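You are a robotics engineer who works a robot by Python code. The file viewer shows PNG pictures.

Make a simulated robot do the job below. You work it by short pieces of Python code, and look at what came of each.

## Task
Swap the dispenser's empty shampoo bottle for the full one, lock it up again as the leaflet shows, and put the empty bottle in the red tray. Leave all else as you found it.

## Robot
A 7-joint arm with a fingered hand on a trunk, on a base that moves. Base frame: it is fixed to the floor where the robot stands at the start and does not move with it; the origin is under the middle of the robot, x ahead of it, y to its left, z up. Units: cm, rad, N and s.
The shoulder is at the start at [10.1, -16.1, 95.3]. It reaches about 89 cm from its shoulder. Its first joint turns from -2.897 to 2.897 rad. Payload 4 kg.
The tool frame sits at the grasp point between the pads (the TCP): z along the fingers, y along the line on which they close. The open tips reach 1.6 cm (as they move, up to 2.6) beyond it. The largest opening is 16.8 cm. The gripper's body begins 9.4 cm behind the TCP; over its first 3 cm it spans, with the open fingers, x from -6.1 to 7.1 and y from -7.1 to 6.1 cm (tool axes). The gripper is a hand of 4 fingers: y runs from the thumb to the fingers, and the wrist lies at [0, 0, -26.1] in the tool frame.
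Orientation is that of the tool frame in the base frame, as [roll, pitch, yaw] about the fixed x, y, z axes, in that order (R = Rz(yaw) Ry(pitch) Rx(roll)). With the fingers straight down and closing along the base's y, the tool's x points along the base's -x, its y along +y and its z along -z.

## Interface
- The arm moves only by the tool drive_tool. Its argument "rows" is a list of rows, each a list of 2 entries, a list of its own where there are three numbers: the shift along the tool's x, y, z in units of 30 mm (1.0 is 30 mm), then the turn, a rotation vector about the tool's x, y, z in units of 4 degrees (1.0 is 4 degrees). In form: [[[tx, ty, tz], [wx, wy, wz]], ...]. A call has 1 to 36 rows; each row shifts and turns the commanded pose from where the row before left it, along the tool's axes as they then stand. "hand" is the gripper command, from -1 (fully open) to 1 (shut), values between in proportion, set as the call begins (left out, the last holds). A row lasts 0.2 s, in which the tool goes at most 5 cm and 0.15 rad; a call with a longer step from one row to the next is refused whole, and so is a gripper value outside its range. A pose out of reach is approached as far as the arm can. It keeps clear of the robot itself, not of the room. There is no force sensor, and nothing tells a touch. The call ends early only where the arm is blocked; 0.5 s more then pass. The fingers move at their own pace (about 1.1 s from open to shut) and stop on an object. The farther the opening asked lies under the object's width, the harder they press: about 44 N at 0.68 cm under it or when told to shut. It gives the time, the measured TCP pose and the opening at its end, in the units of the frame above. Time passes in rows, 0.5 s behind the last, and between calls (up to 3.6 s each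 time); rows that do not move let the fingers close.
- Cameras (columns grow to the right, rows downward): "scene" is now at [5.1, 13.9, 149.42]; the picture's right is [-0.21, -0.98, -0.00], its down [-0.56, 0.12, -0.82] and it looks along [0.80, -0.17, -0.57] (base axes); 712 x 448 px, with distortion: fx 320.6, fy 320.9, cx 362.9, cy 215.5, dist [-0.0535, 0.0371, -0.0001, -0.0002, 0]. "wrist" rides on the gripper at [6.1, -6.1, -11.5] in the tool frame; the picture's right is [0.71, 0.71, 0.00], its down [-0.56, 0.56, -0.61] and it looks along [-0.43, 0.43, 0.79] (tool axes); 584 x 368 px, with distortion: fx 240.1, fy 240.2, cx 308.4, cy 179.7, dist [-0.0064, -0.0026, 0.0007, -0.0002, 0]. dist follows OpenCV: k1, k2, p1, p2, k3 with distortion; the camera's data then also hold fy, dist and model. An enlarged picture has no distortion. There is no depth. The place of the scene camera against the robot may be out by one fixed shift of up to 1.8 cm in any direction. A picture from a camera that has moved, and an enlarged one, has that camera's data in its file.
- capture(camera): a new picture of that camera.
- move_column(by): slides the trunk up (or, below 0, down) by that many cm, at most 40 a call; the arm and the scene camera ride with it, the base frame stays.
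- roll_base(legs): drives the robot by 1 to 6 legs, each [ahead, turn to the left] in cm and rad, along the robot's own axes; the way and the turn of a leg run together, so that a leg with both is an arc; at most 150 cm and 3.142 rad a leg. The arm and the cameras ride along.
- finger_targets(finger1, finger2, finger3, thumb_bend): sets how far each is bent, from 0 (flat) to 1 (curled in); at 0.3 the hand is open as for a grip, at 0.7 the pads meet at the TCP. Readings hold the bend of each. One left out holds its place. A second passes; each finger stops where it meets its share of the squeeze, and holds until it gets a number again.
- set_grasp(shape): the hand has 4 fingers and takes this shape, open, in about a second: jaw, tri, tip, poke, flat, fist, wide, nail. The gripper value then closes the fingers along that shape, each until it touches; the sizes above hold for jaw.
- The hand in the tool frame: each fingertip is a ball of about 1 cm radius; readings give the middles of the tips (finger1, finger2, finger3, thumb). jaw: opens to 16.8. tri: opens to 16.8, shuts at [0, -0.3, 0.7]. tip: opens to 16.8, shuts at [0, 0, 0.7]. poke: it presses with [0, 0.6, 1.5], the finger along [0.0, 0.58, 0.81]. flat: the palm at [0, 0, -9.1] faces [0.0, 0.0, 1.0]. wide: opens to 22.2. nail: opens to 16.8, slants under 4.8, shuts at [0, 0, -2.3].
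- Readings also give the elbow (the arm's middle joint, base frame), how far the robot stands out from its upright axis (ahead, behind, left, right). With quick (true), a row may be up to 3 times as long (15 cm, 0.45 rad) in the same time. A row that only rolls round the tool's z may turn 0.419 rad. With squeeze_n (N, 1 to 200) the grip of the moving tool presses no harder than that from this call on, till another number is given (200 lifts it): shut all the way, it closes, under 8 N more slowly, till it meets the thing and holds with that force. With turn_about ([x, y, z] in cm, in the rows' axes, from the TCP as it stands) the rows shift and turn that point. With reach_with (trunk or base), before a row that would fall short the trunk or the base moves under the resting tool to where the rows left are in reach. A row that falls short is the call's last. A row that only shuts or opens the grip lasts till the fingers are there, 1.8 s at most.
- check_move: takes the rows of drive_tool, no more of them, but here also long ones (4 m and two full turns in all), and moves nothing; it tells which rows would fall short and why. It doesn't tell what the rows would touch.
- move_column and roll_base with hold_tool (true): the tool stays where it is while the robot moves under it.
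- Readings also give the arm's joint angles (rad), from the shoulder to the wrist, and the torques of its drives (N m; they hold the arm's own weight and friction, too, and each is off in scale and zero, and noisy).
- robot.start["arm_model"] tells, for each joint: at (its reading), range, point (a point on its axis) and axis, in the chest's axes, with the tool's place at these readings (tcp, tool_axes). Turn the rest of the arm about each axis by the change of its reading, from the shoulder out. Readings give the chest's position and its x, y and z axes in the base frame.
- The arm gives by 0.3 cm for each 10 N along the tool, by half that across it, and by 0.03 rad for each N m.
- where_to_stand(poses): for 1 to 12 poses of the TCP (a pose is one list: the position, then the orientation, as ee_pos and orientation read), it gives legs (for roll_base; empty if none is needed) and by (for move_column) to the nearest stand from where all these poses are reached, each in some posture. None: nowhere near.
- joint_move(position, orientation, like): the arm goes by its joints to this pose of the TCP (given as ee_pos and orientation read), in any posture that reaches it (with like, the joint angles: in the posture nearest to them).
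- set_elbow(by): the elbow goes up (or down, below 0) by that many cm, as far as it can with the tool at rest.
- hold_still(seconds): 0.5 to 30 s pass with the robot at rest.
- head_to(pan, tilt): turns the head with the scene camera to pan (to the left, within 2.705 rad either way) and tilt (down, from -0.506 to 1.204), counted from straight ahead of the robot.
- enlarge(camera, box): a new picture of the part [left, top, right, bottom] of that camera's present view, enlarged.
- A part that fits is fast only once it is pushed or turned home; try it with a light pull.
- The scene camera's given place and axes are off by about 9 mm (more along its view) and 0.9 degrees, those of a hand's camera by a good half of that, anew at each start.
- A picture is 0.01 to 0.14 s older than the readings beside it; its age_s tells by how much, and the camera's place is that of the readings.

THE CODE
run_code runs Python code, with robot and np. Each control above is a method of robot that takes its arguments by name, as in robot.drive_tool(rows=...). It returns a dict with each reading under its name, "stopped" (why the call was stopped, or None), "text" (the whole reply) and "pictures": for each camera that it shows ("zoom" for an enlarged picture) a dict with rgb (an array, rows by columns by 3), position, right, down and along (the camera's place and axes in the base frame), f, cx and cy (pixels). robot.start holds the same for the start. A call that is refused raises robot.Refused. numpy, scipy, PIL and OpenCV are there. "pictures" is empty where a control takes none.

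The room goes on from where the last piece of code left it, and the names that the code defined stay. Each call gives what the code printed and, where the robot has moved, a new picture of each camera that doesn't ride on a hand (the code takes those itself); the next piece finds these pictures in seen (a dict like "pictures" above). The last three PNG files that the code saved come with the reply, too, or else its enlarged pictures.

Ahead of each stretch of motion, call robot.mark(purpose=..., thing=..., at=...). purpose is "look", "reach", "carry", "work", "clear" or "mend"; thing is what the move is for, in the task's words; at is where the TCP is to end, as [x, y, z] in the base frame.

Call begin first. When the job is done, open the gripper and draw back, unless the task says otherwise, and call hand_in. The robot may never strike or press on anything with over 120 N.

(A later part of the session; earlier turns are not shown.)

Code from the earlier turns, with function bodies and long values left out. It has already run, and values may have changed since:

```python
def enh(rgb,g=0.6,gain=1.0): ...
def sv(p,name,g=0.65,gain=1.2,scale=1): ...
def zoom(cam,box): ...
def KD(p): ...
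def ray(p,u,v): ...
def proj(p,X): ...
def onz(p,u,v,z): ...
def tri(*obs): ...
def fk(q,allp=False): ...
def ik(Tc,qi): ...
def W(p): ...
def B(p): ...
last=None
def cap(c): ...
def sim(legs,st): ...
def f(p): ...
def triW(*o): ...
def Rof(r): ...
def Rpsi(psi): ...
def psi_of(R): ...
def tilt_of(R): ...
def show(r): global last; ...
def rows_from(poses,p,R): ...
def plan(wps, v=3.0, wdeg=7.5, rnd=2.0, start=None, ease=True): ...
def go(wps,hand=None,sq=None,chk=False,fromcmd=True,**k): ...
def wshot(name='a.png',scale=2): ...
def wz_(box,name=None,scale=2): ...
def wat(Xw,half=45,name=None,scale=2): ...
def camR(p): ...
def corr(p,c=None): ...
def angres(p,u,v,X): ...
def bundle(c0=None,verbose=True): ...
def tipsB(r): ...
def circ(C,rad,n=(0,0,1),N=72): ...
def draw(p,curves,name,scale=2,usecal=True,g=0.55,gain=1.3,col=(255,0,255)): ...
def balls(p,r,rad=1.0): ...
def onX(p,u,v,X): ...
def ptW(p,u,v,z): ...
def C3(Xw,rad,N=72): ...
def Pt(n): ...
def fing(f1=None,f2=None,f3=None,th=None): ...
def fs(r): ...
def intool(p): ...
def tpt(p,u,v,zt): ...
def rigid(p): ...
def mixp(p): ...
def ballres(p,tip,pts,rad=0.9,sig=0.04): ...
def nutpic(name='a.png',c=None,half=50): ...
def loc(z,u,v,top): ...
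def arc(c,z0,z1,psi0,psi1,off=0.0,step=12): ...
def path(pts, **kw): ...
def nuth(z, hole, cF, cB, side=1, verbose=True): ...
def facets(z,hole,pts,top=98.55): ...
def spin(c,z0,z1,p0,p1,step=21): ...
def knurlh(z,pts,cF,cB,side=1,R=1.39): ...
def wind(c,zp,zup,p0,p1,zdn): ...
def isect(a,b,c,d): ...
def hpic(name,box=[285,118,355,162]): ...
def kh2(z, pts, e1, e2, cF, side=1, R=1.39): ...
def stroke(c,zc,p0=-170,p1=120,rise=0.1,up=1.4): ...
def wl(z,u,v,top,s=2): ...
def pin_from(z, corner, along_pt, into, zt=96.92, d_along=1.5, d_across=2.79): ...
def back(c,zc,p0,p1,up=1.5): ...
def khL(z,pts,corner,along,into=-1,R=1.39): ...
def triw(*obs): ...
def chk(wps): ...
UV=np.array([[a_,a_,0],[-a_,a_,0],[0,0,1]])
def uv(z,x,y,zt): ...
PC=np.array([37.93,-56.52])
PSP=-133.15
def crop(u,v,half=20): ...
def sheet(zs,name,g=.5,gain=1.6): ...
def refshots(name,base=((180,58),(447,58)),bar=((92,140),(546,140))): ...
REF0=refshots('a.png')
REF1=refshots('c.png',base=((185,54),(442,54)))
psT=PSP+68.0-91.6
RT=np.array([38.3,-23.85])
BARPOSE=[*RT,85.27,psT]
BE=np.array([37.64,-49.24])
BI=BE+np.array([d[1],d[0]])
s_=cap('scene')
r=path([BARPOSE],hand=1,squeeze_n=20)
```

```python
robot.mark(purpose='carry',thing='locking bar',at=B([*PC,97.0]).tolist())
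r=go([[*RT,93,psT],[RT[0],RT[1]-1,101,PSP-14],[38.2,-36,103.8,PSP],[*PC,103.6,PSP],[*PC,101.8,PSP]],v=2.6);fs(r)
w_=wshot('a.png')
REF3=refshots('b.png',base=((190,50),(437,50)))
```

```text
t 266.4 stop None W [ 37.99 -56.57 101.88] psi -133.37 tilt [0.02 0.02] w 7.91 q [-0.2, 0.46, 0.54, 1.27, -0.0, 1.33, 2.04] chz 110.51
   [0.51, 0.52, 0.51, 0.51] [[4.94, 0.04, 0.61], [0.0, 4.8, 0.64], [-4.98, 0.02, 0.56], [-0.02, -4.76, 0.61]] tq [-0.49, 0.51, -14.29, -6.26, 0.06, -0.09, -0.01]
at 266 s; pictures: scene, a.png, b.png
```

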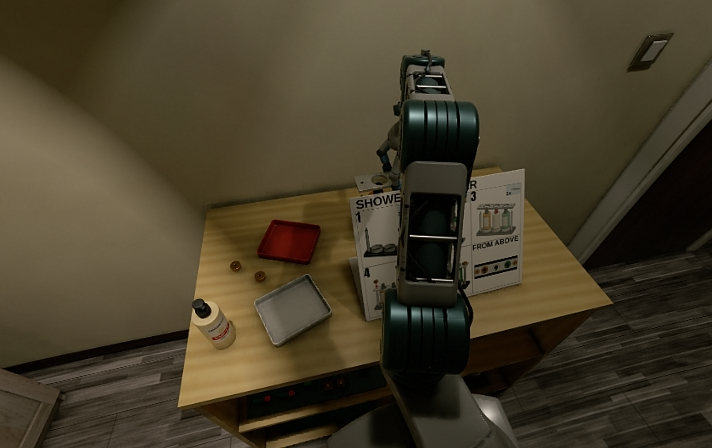

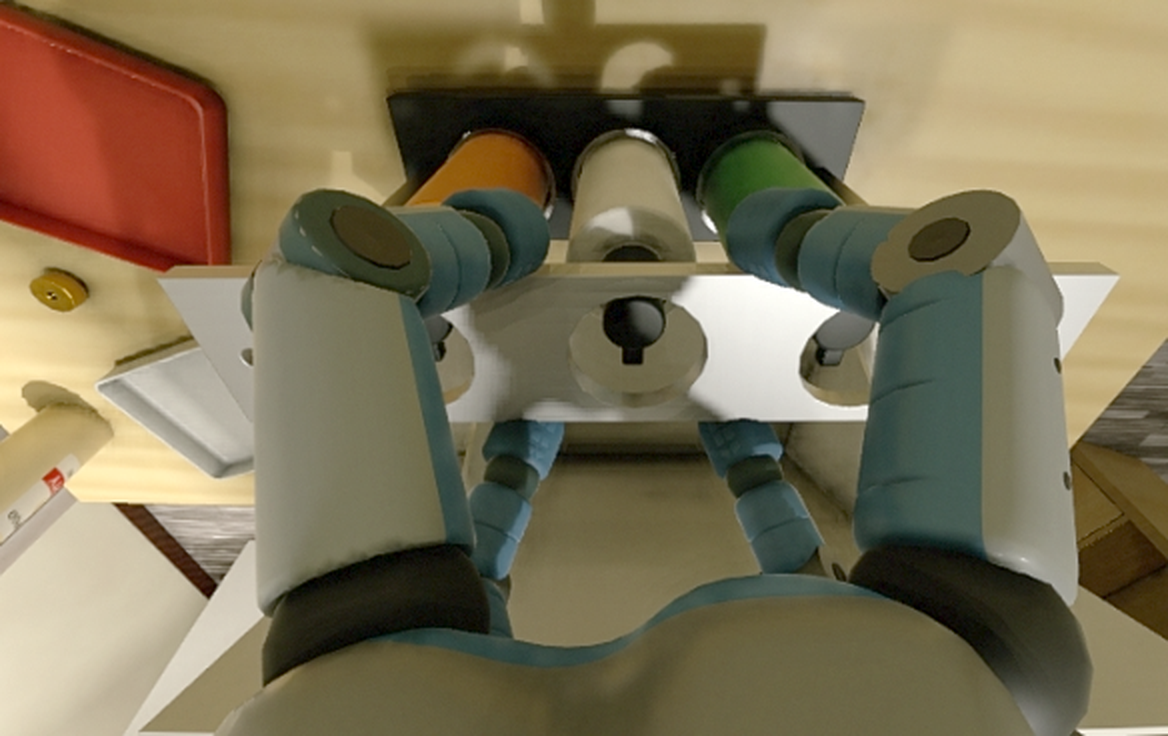

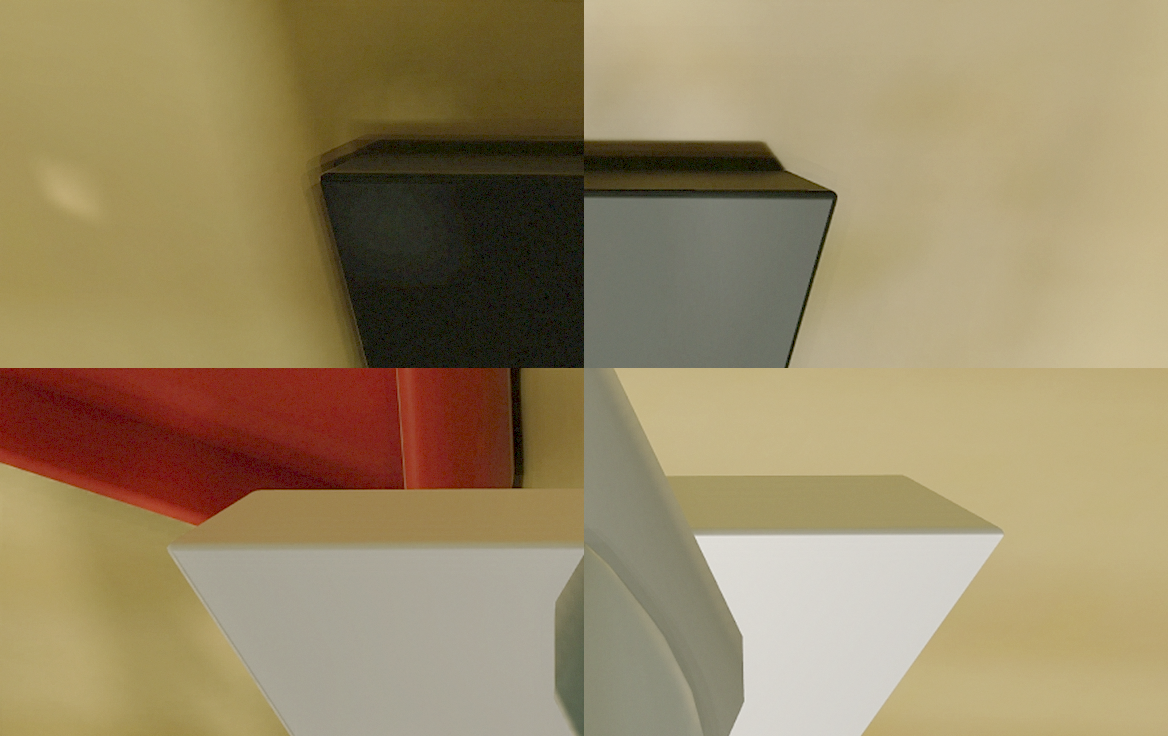

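```python
def rel(R,px,zt0=0):
    zb=R[0]['p'][2]-83.5
    b=[uv(R[0],2*px[0][0],2*px[0][1],zb),uv(R[1],2*px[1][0],2*px[1][1],zb)]
    a=[uv(R[2],2*px[2][0],2*px[2][1],zt0),uv(R[3],2*px[3][0],2*px[3][1],zt0)]
    # rescale bar by its length
    a=np.array(a);b=np.array(b)
    ang=lambda d:np.degrees(np.arctan2(d[1],d[0]))
    print('z %.2f'%R[0]['p'][2],'W',W(R[0]['p']),'base',b.mean(0)[:2],'len %.2f ang %.2f'%(np.linalg.norm(b[1]-b[0]),ang(b[1]-b[0])),'| bar',a.mean(0)[:2],'len %.3f ang %.2f'%(np.linalg.norm(a[1]-a[0]),ang(a[1]-a[0])),'| diff',(a.mean(0)-b.mean(0))[:2],'%.2f'%(ang(a[1]-a[0])-ang(b[1]-b[0])))
    return a,b
print(UV)
rel(REF0,[(233,189),(356,193),(166,177),(401,175)])
rel(REF1,[(267,179),(309,183),(164,177),(398,174)])
rel(REF3,[(320,177),(253,194),(168,179),(420,165)]);
sheet([REF1[0],REF1[1],REF1[2],REF1[3]],'a.png')
print(intool(REF3[2])['position'], UV@intool(REF3[2])['position'])
```

```text
[[ 0.71  0.71  0.  ]
 [-0.71  0.71  0.  ]
 [ 0.    0.    1.  ]]
z 96.91 W [ 37.96 -56.65  96.91] base [-0.03 -4.19] len 27.02 ang -0.13 | bar [ 0.   -2.74] len 26.833 ang -0.26 | diff [0.03 1.46] -0.13
z 99.02 W [ 37.85 -56.67  99.02] base [-0.07 -4.27] len 26.97 ang -0.13 | bar [-0.01 -2.74] len 26.822 ang -0.27 | diff [0.06 1.52] -0.14
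z 101.88 W [ 37.99 -56.57 101.88] base [-0.02 -4.11] len 27.08 ang 0.19 | bar [ 0.04 -2.77] len 26.902 ang -0.43 | diff [0.06 1.35] -0.62
[  6.03  -6.82 -11.9 ] [ -0.55  -9.09 -11.9 ]
at 266 s; pictures: a.png
```

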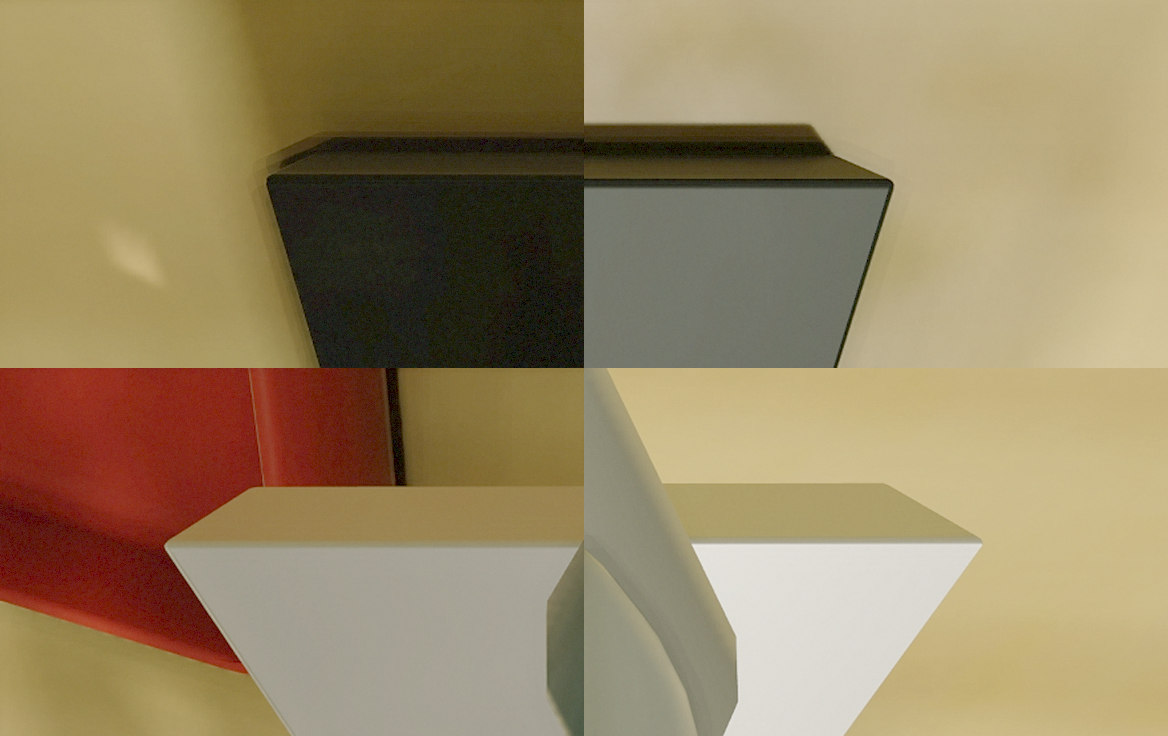

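```python
print(psi_of(REF0[0]['R']),psi_of(REF1[0]['R']),psi_of(REF3[0]['R']),tilt_of(REF0[0]['R']),tilt_of(REF1[0]['R']))
PC2=np.array([PC[0]-0.10,PC[1]+0.02]);PSP2=PSP-0.55
r=path([[*PC2,101.0,PSP2],[*PC2,100.1,PSP2],[*PC2,99.5,PSP2],[*PC2,99.2,PSP2]])
w_=wshot('a.png')
REF4=refshots('b.png',base=((185,54),(442,54)))
```

```text
-133.71631475983085 -133.71681559433313 -133.3729050914033 [-0.23  0.09] [-0.14  0.18]
t 267.8 stop None W [ 37.77 -56.66  99.17] psi -134.00 tilt [-0.06 -0.07] w 7.91 q [-0.21, 0.48, 0.56, 1.33, -0.0, 1.25, 2.04] chz 110.51
   [0.51, 0.52, 0.51, 0.51] [[4.94, 0.04, 0.61], [0.0, 4.8, 0.64], [-4.98, 0.02, 0.56], [-0.02, -4.76, 0.61]] tq [-0.04, 0.25, -14.78, -6.3, -0.01, 0.04, 0.04]
at 268 s; pictures: scene, a.png, b.png
```

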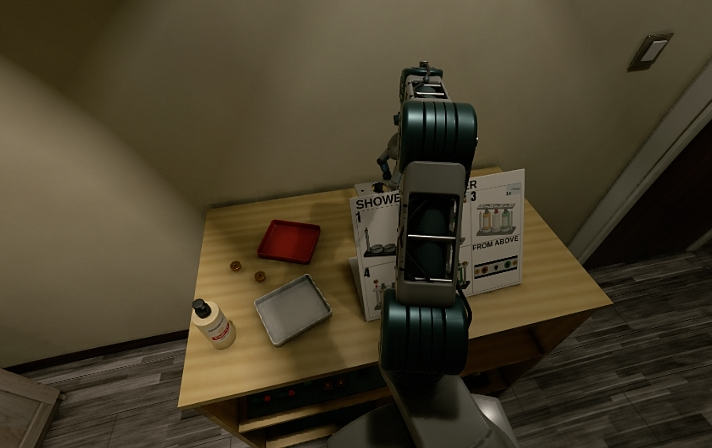

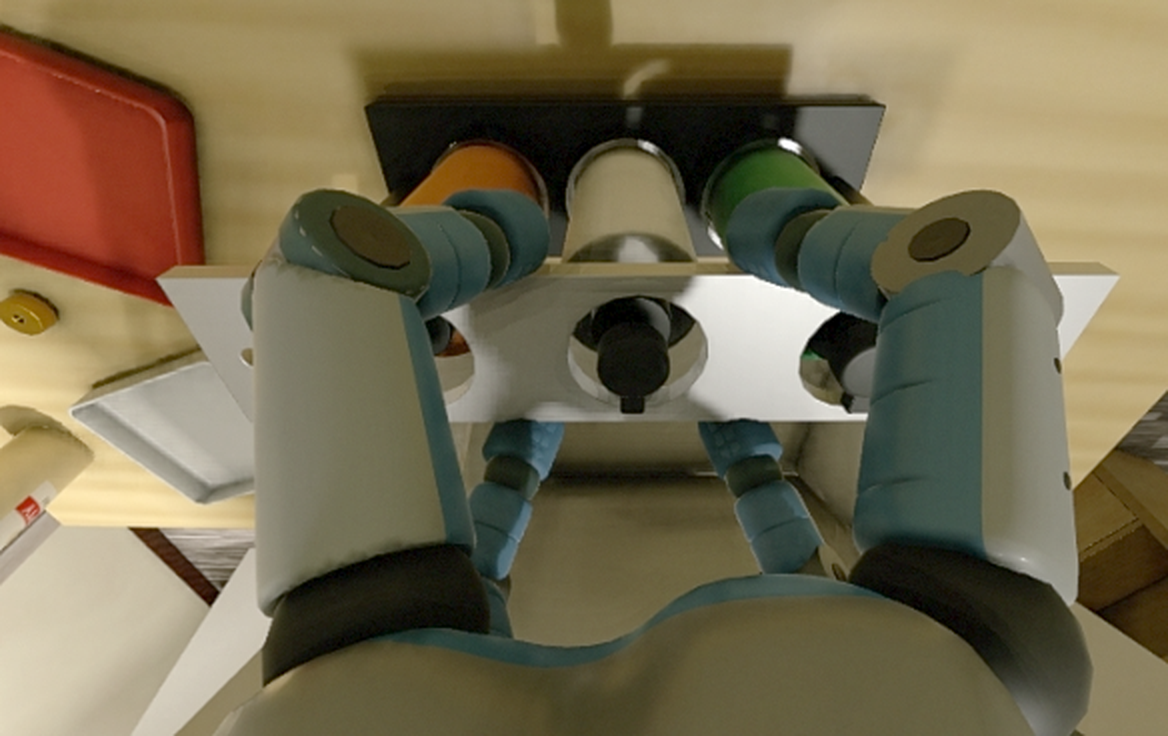

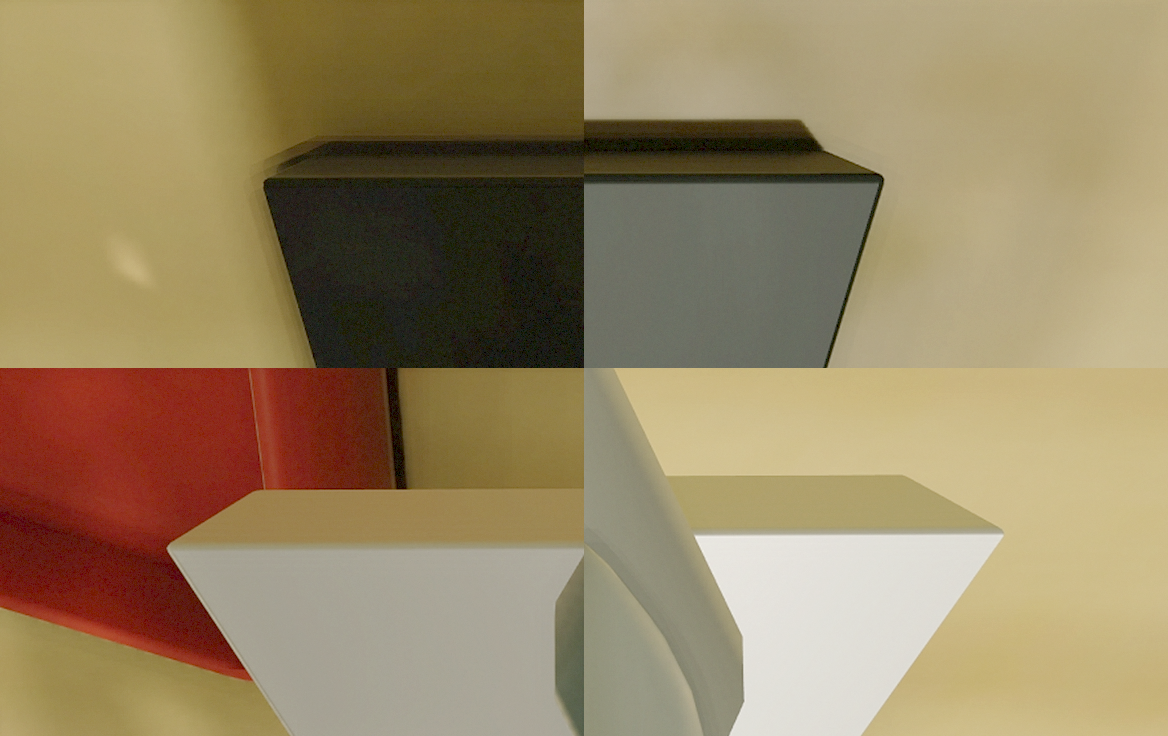

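```python
rel(REF0,[(233,189),(356,193),(166,177),(401,175)])
rel(REF1,[(267,179),(309,183),(164,177),(398,174)])
rel(REF4,[(263,181),(300,177),(168,179),(420,165)]);
z=crop(124,178,12);sv(z,'a.png',scale=2)
```

```text
z 96.91 W [ 37.96 -56.65  96.91] base [-0.03 -4.19] len 27.02 ang -0.13 | bar [ 0.   -2.74] len 26.833 ang -0.26 | diff [0.03 1.46] -0.13
z 99.02 W [ 37.85 -56.67  99.02] base [-0.07 -4.27] len 26.97 ang -0.13 | bar [-0.01 -2.74] len 26.822 ang -0.27 | diff [0.06 1.52] -0.14
z 99.17 W [ 37.77 -56.66  99.17] base [-0.16 -4.26] len 27.05 ang -0.30 | bar [ 0.04 -2.77] len 26.902 ang -0.43 | diff [0.2  1.49] -0.13
at 268 s; pictures: a.png
```

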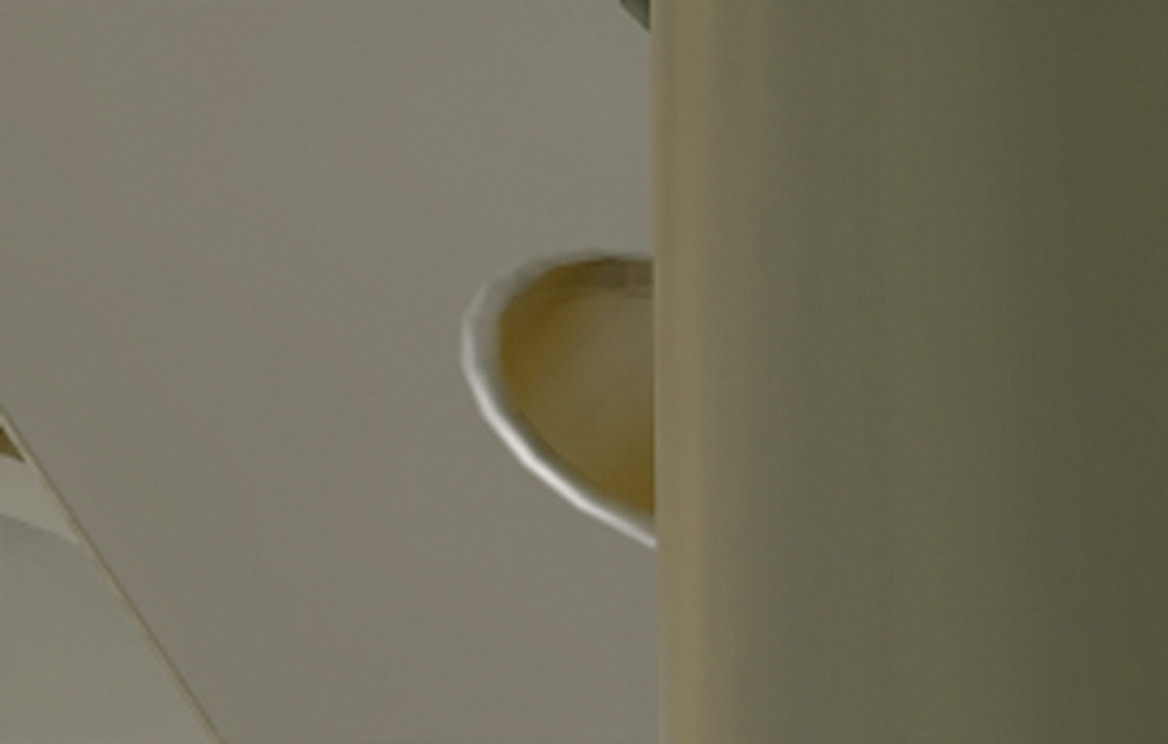

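```python
PC2=PC2+np.array([0.02,0.12])
r=path([[*PC2,99.15,PSP2],[*PC2,98.9,PSP2],[*PC2,98.5,PSP2],[*PC2,98.1,PSP2],[*PC2,97.8,PSP2]])
w_=wshot('a.png')
REF5=refshots('b.png',base=((180,58),(447,58)))
```

```text
t 269.3 stop None W [ 37.91 -56.36  97.74] psi -134.00 tilt [-0.06 -0.07] w 7.91 q [-0.22, 0.49, 0.57, 1.36, -0.0, 1.21, 2.05] chz 110.51
   [0.51, 0.52, 0.51, 0.51] [[4.94, 0.04, 0.61], [0.0, 4.8, 0.64], [-4.98, 0.02, 0.56], [-0.02, -4.76, 0.61]] tq [0.11, 0.2, -14.78, -6.0, -0.06, -0.01, 0.01]
at 269 s; pictures: scene, a.png, b.png
```

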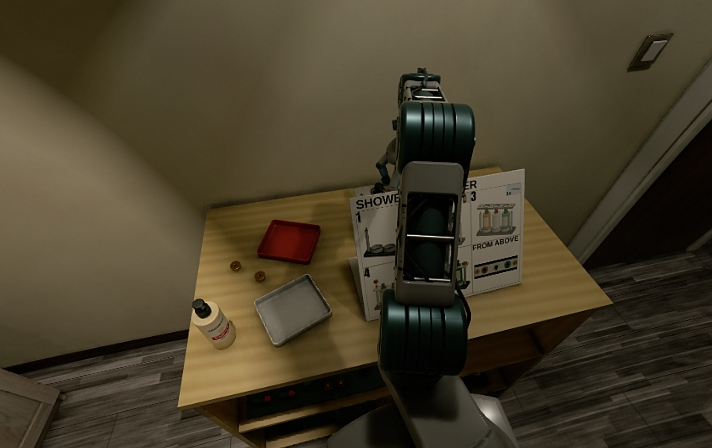

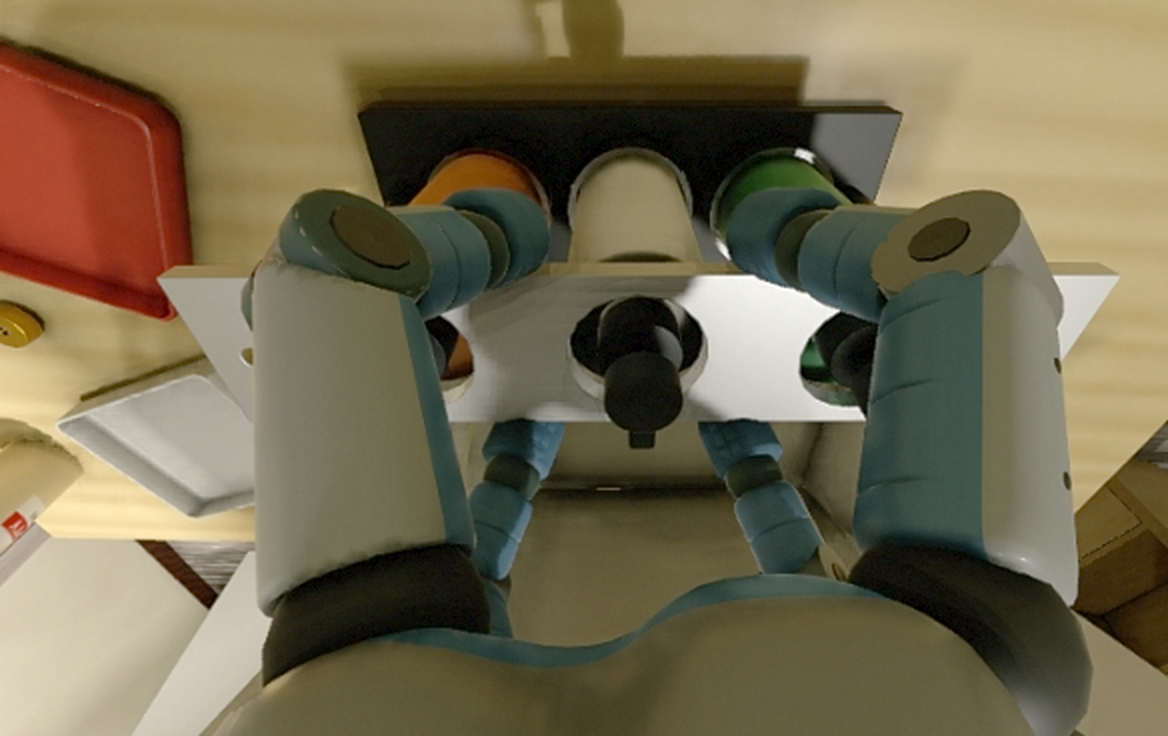

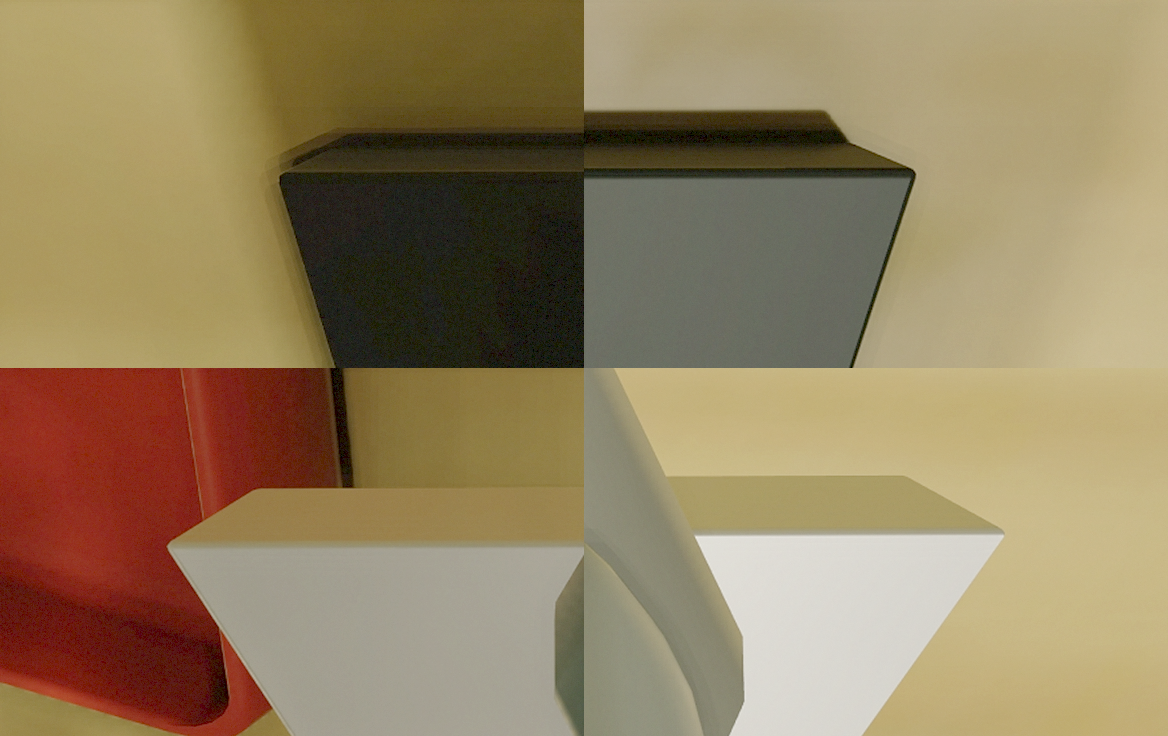

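```python
rel(REF5,[(279,176),(331,172),(168,179),(420,166)]);
z=crop(124,178,12);sv(z,'a.png',scale=2)
```

```text
z 97.74 W [ 37.91 -56.36  97.74] base [ 0.08 -4.2 ] len 27.01 ang -0.30 | bar [ 0.04 -2.76] len 26.906 ang -0.42 | diff [-0.04  1.44] -0.12
at 269 s; pictures: a.png
```

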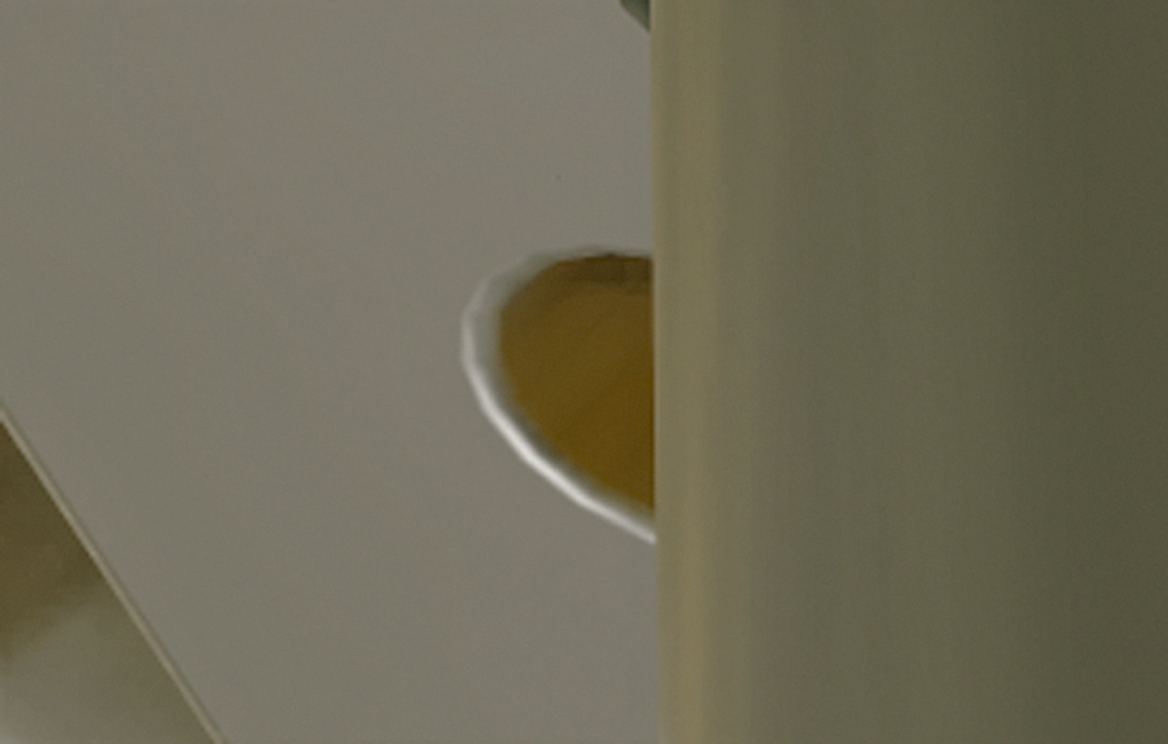

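```python
PC2=PC2+np.array([-0.01,-0.07])
r=path([[*PC2,97.5,PSP2],[*PC2,97.2,PSP2],[*PC2,96.95,PSP2],[*PC2,96.8,PSP2]])
w_=wshot('a.png')
REF6=refshots('b.png',base=((180,58),(447,58)))
```

```text
t 270.7 stop None W [ 37.89 -56.49  96.81] psi -134.00 tilt [-0.02 -0.02] w 7.92 q [-0.22, 0.5, 0.58, 1.38, -0.0, 1.18, 2.04] chz 110.52
   [0.51, 0.52, 0.51, 0.51] [[4.94, 0.04, 0.61], [0.0, 4.8, 0.64], [-4.98, 0.02, 0.56], [-0.02, -4.76, 0.61]] tq [-0.03, 0.21, -13.18, -5.5, -0.08, -0.11, 0.04]
at 271 s; pictures: scene, a.png, b.png
```

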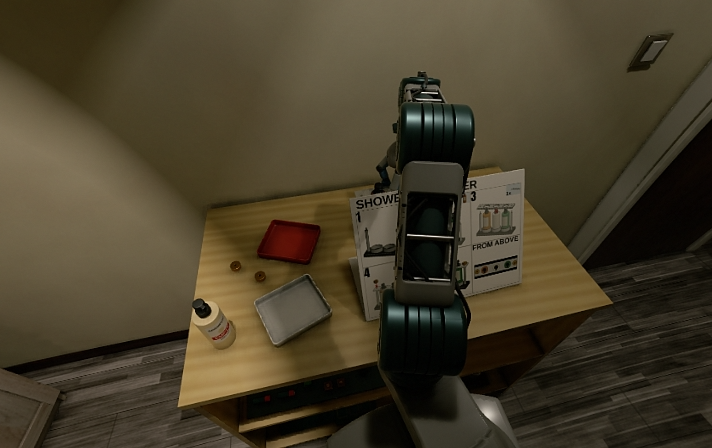

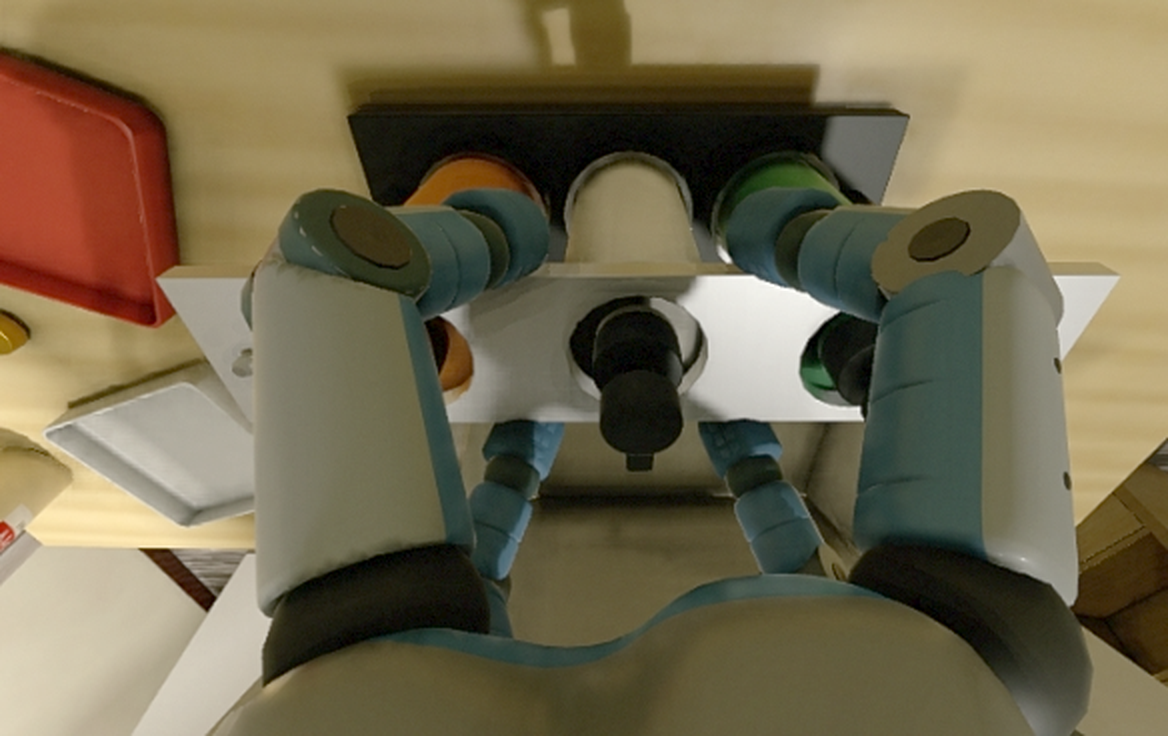

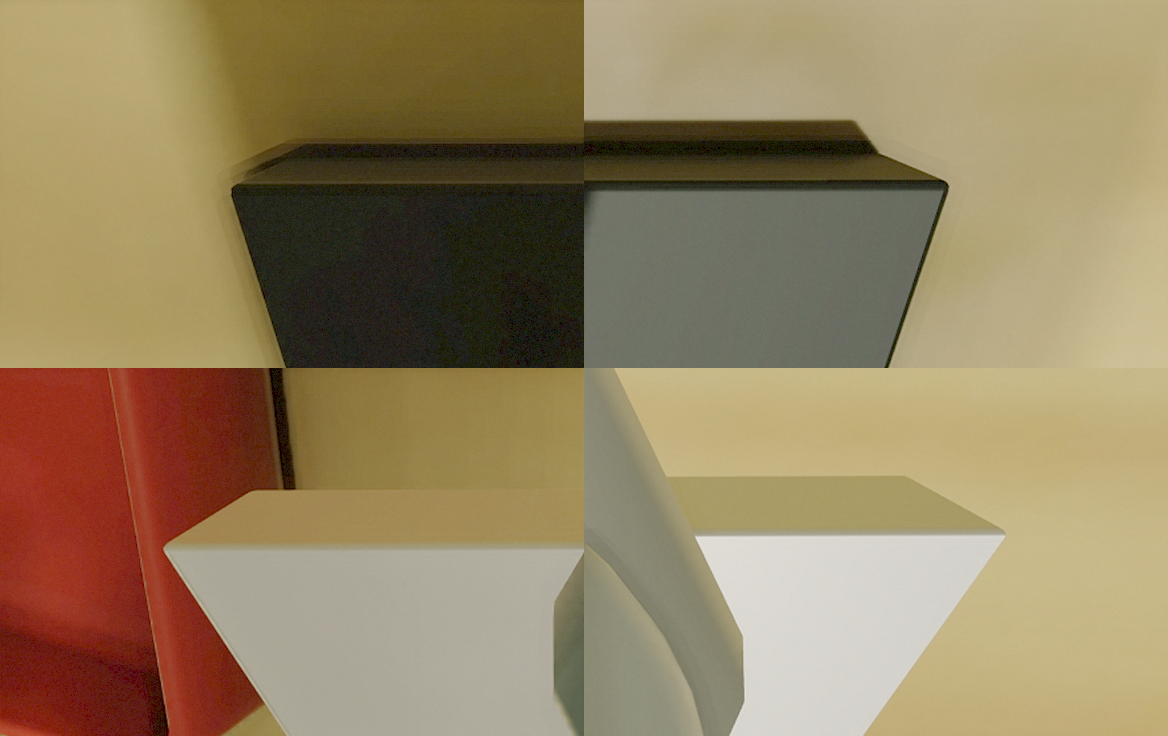

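```python
robot.mark(purpose='clear',thing='locking bar',at=B([*PC2,104]).tolist())
r=path([[*PC2,96.85,PSP2]],hand=-0.2)
r=go([[*PC2,104,PSP2]]);fs(r)
wBar=wshot('a.png')
```

```text
t 271.9 stop None W [ 37.84 -56.49  96.83] psi -134.00 tilt [-0.02 -0.02] w 10.15 q [-0.22, 0.5, 0.58, 1.38, -0.0, 1.18, 2.04] chz 110.51
   [0.46, 0.46, 0.46, 0.46] [[6.0, 0.07, 0.69], [-0.03, 5.93, 0.59], [-6.18, 0.06, 0.53], [0.04, -6.09, 0.6]] tq [0.21, 0.27, -13.65, -5.71, -0.01, 0.05, 0.04]
t 273.1 stop None W [ 37.69 -56.51 104.05] psi -134.00 tilt [ 0.02 -0.06] w 10.1 q [-0.18, 0.45, 0.52, 1.23, -0.0, 1.4, 2.06] chz 110.51
   [0.46, 0.46, 0.46, 0.46] [[6.0, 0.07, 0.69], [-0.03, 5.93, 0.59], [-5.95, -0.11, 0.57], [0.01, -5.98, 0.56]] tq [0.02, 0.17, -12.93, -6.15, -0.07, 0.06, 0.11]
at 273 s; pictures: scene, a.png
```

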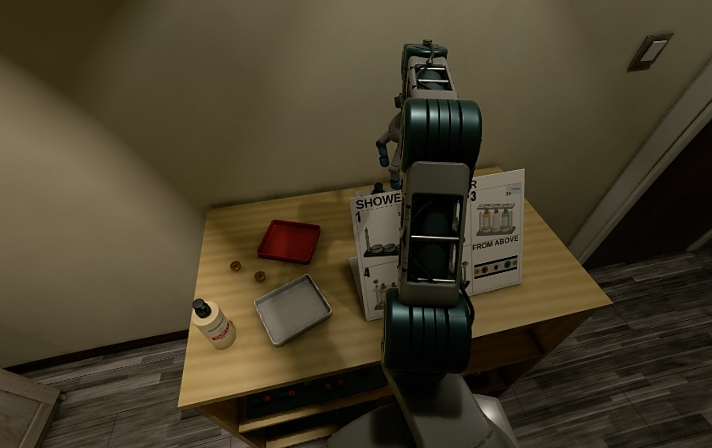

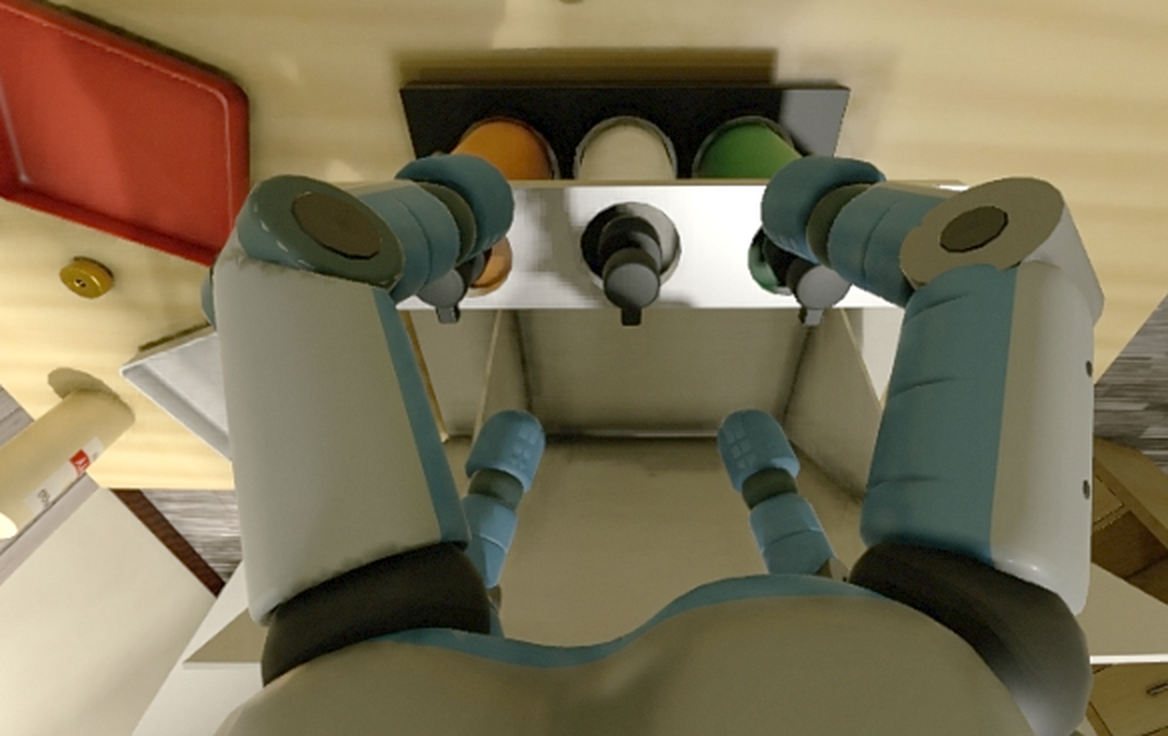

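```python
NA=np.array([33.1,-9.0])
robot.mark(purpose='reach',thing='thumb nut',at=B([*NA,83.85]).tolist())
wp=[[38,-36,104,-75],[34,-12,99,25],[*NA,92,45],[*NA,87.5,45]]
go(wp,chk=True)
r=go(wp,hand=0.5);fs(r)
w_=wshot('a.png')
zA_=wat([*NA,83.3],40,'b.png')
```

```text
28 every row is in reach
fingertips at the last pose, as now bent (base frame): [[91.9, 11.5, 86.8], [100.1, 9.2, 86.9], [97.8, 1.1, 86.9], [89.6, 3.4, 86.9]]
t 279.1 stop None W [33.44 -8.88 87.52] psi 44.59 tilt [ 0.14 -0.27] w 4.21 q [-0.43, -0.26, 0.94, 1.09, 0.01, 1.12, -0.12] chz 110.51
   [0.6, 0.6, 0.6, 0.6] [[3.0, -0.05, 0.62], [-0.01, 2.99, 0.76], [-2.97, -0.04, 0.6], [-0.02, -3.0, 0.69]] tq [0.65, -0.21, -16.45, -5.17, -0.1, 0.02, 0.08]
at 279 s; pictures: scene, a.png, b.png
```

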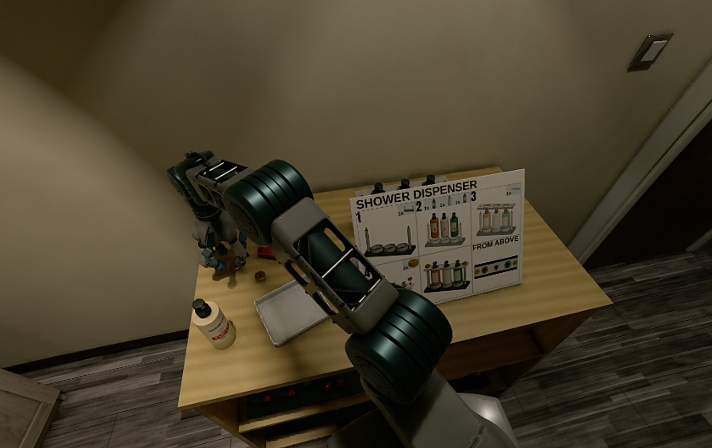

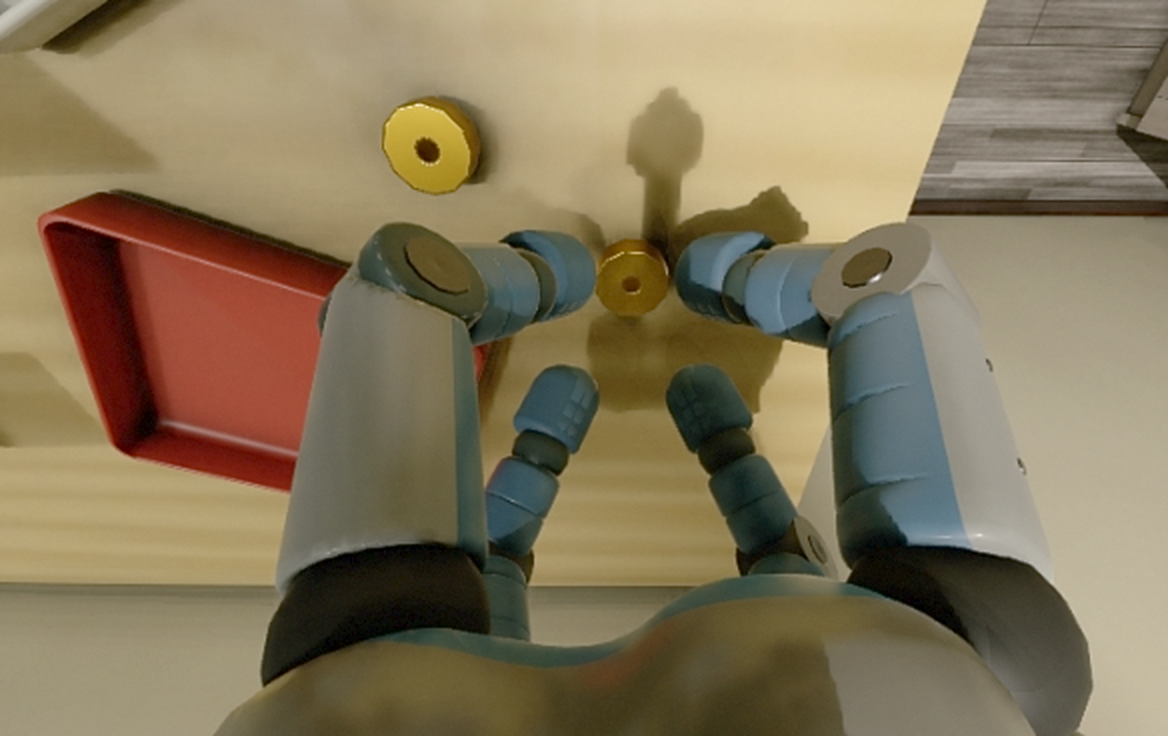

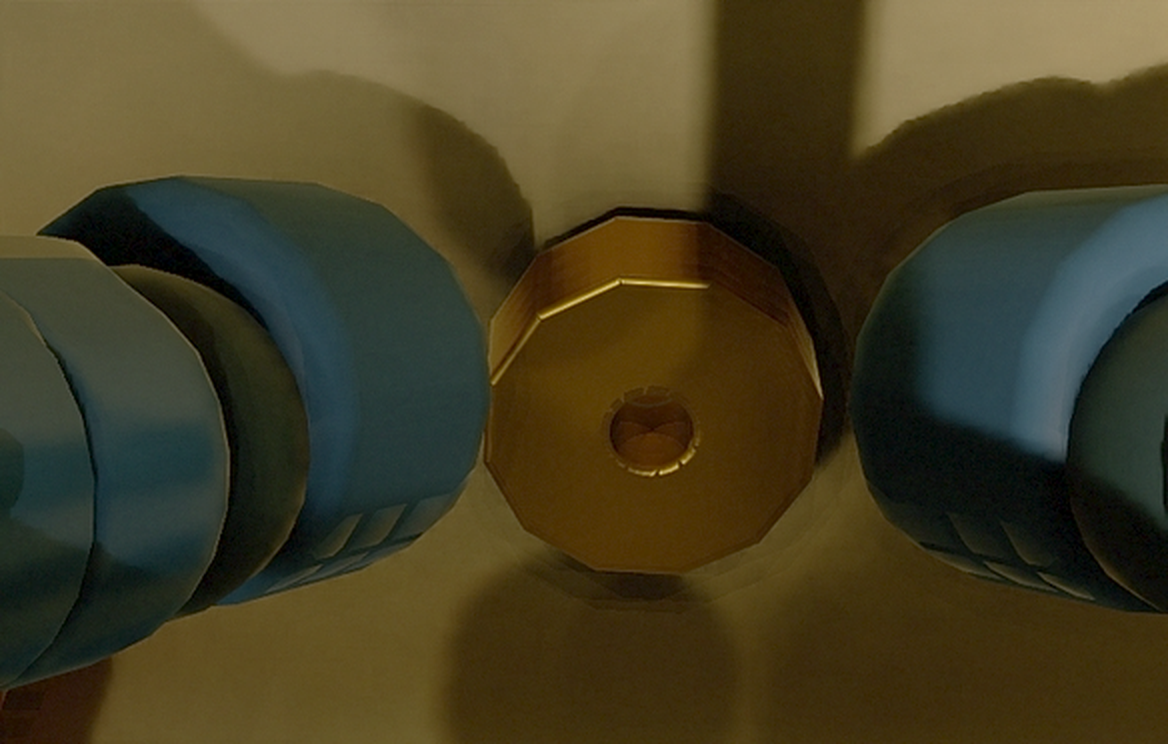

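```python
n_=wl(zA_,652,431,83.5);print(n_, n_-W(zA_['p']))
print(wl(w_,428,150,83.5))
print(np.linalg.norm(wl(zA_,485,455,83.5)-wl(zA_,822,410,83.5)))
```

```text
[33.2  -8.88 83.5 ] [-0.24 -0.   -4.02]
[ 28.38 -15.36  83.5 ]
2.7740566375383464
at 279 s; pictures: none, as the robot has not moved
```

```python
NA=np.array([32.92,-8.98])
r=path([[*NA,86.5,45],[*NA,85.2,45],[*NA,84.3,45],[*NA,83.85,45]])
z1=hpic('a.png',[270,125,365,185])
print(wl(z1,584,368,83.5))
```

```text
t 280.3 stop None W [33.34 -9.   83.83] psi 44.59 tilt [ 0.22 -0.27] w 4.21 q [-0.43, -0.26, 1.0, 1.1, 0.01, 1.04, -0.12] chz 110.51
   [0.6, 0.6, 0.6, 0.6] [[3.0, -0.05, 0.62], [-0.01, 2.99, 0.76], [-2.97, -0.04, 0.6], [-0.02, -3.0, 0.69]] tq [-0.6, 0.56, -16.19, -5.71, -0.02, 0.01, 0.02]
[31.86 -8.99 83.5 ]
at 280 s; pictures: scene, a.png
```

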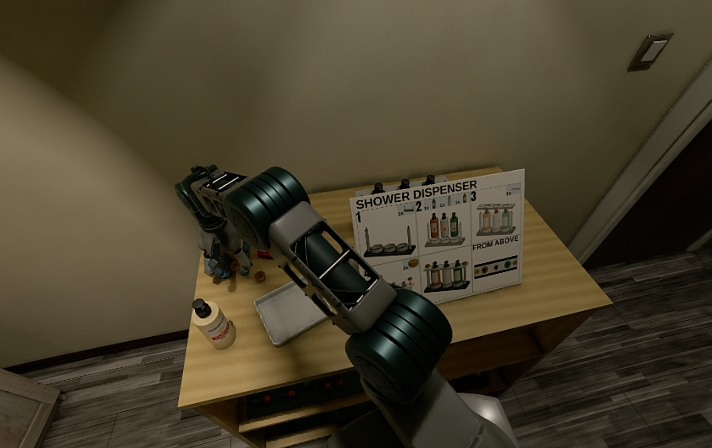

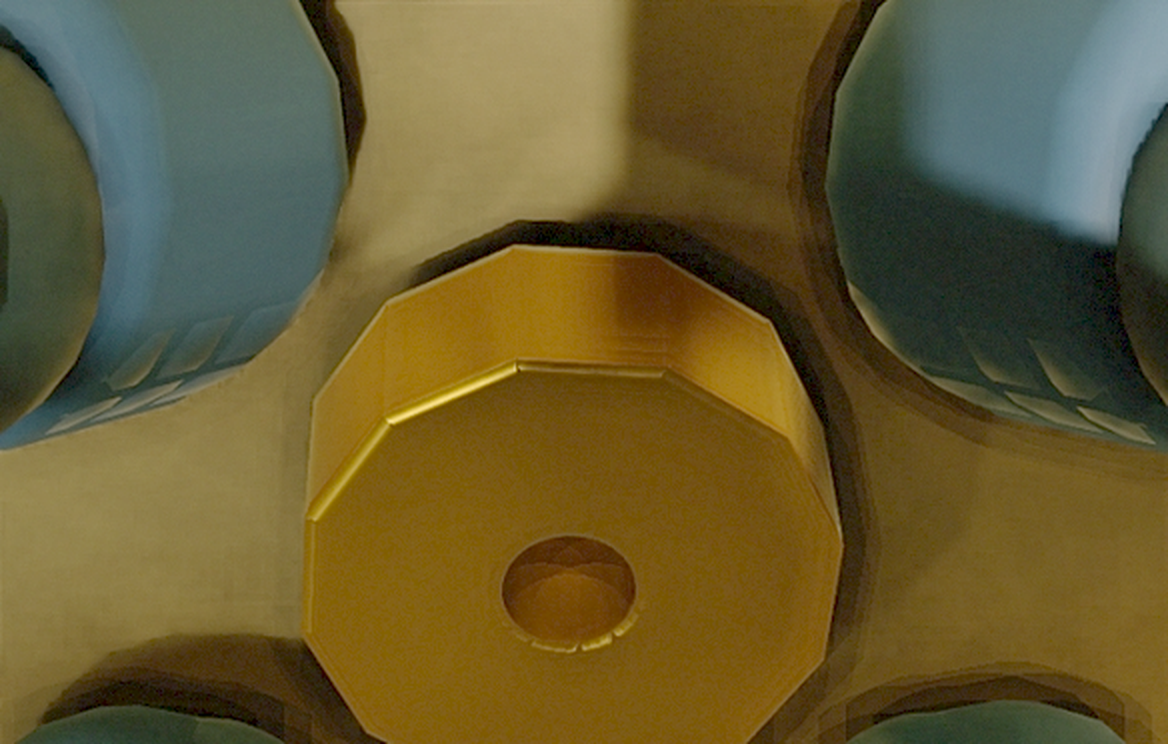

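```python
r=path([[*NA,83.85,45]],hand=1,squeeze_n=10)
NB_=[262,135,374,205]
zN1=hpic('a.png',NB_)
```

```text
t 281.6 stop None W [33.33 -9.   83.82] psi 44.59 tilt [ 0.22 -0.27] w 2.07 q [-0.43, -0.26, 1.0, 1.1, 0.01, 1.03, -0.12] chz 110.51
   [0.65, 0.65, 0.65, 0.65] [[1.97, -0.05, 0.67], [0.02, 2.01, 0.71], [-2.01, -0.07, 0.69], [0.03, -2.04, 0.75]] tq [0.17, 0.43, -16.43, -5.63, -0.02, 0.05, 0.01]
at 282 s; pictures: scene, a.png
```

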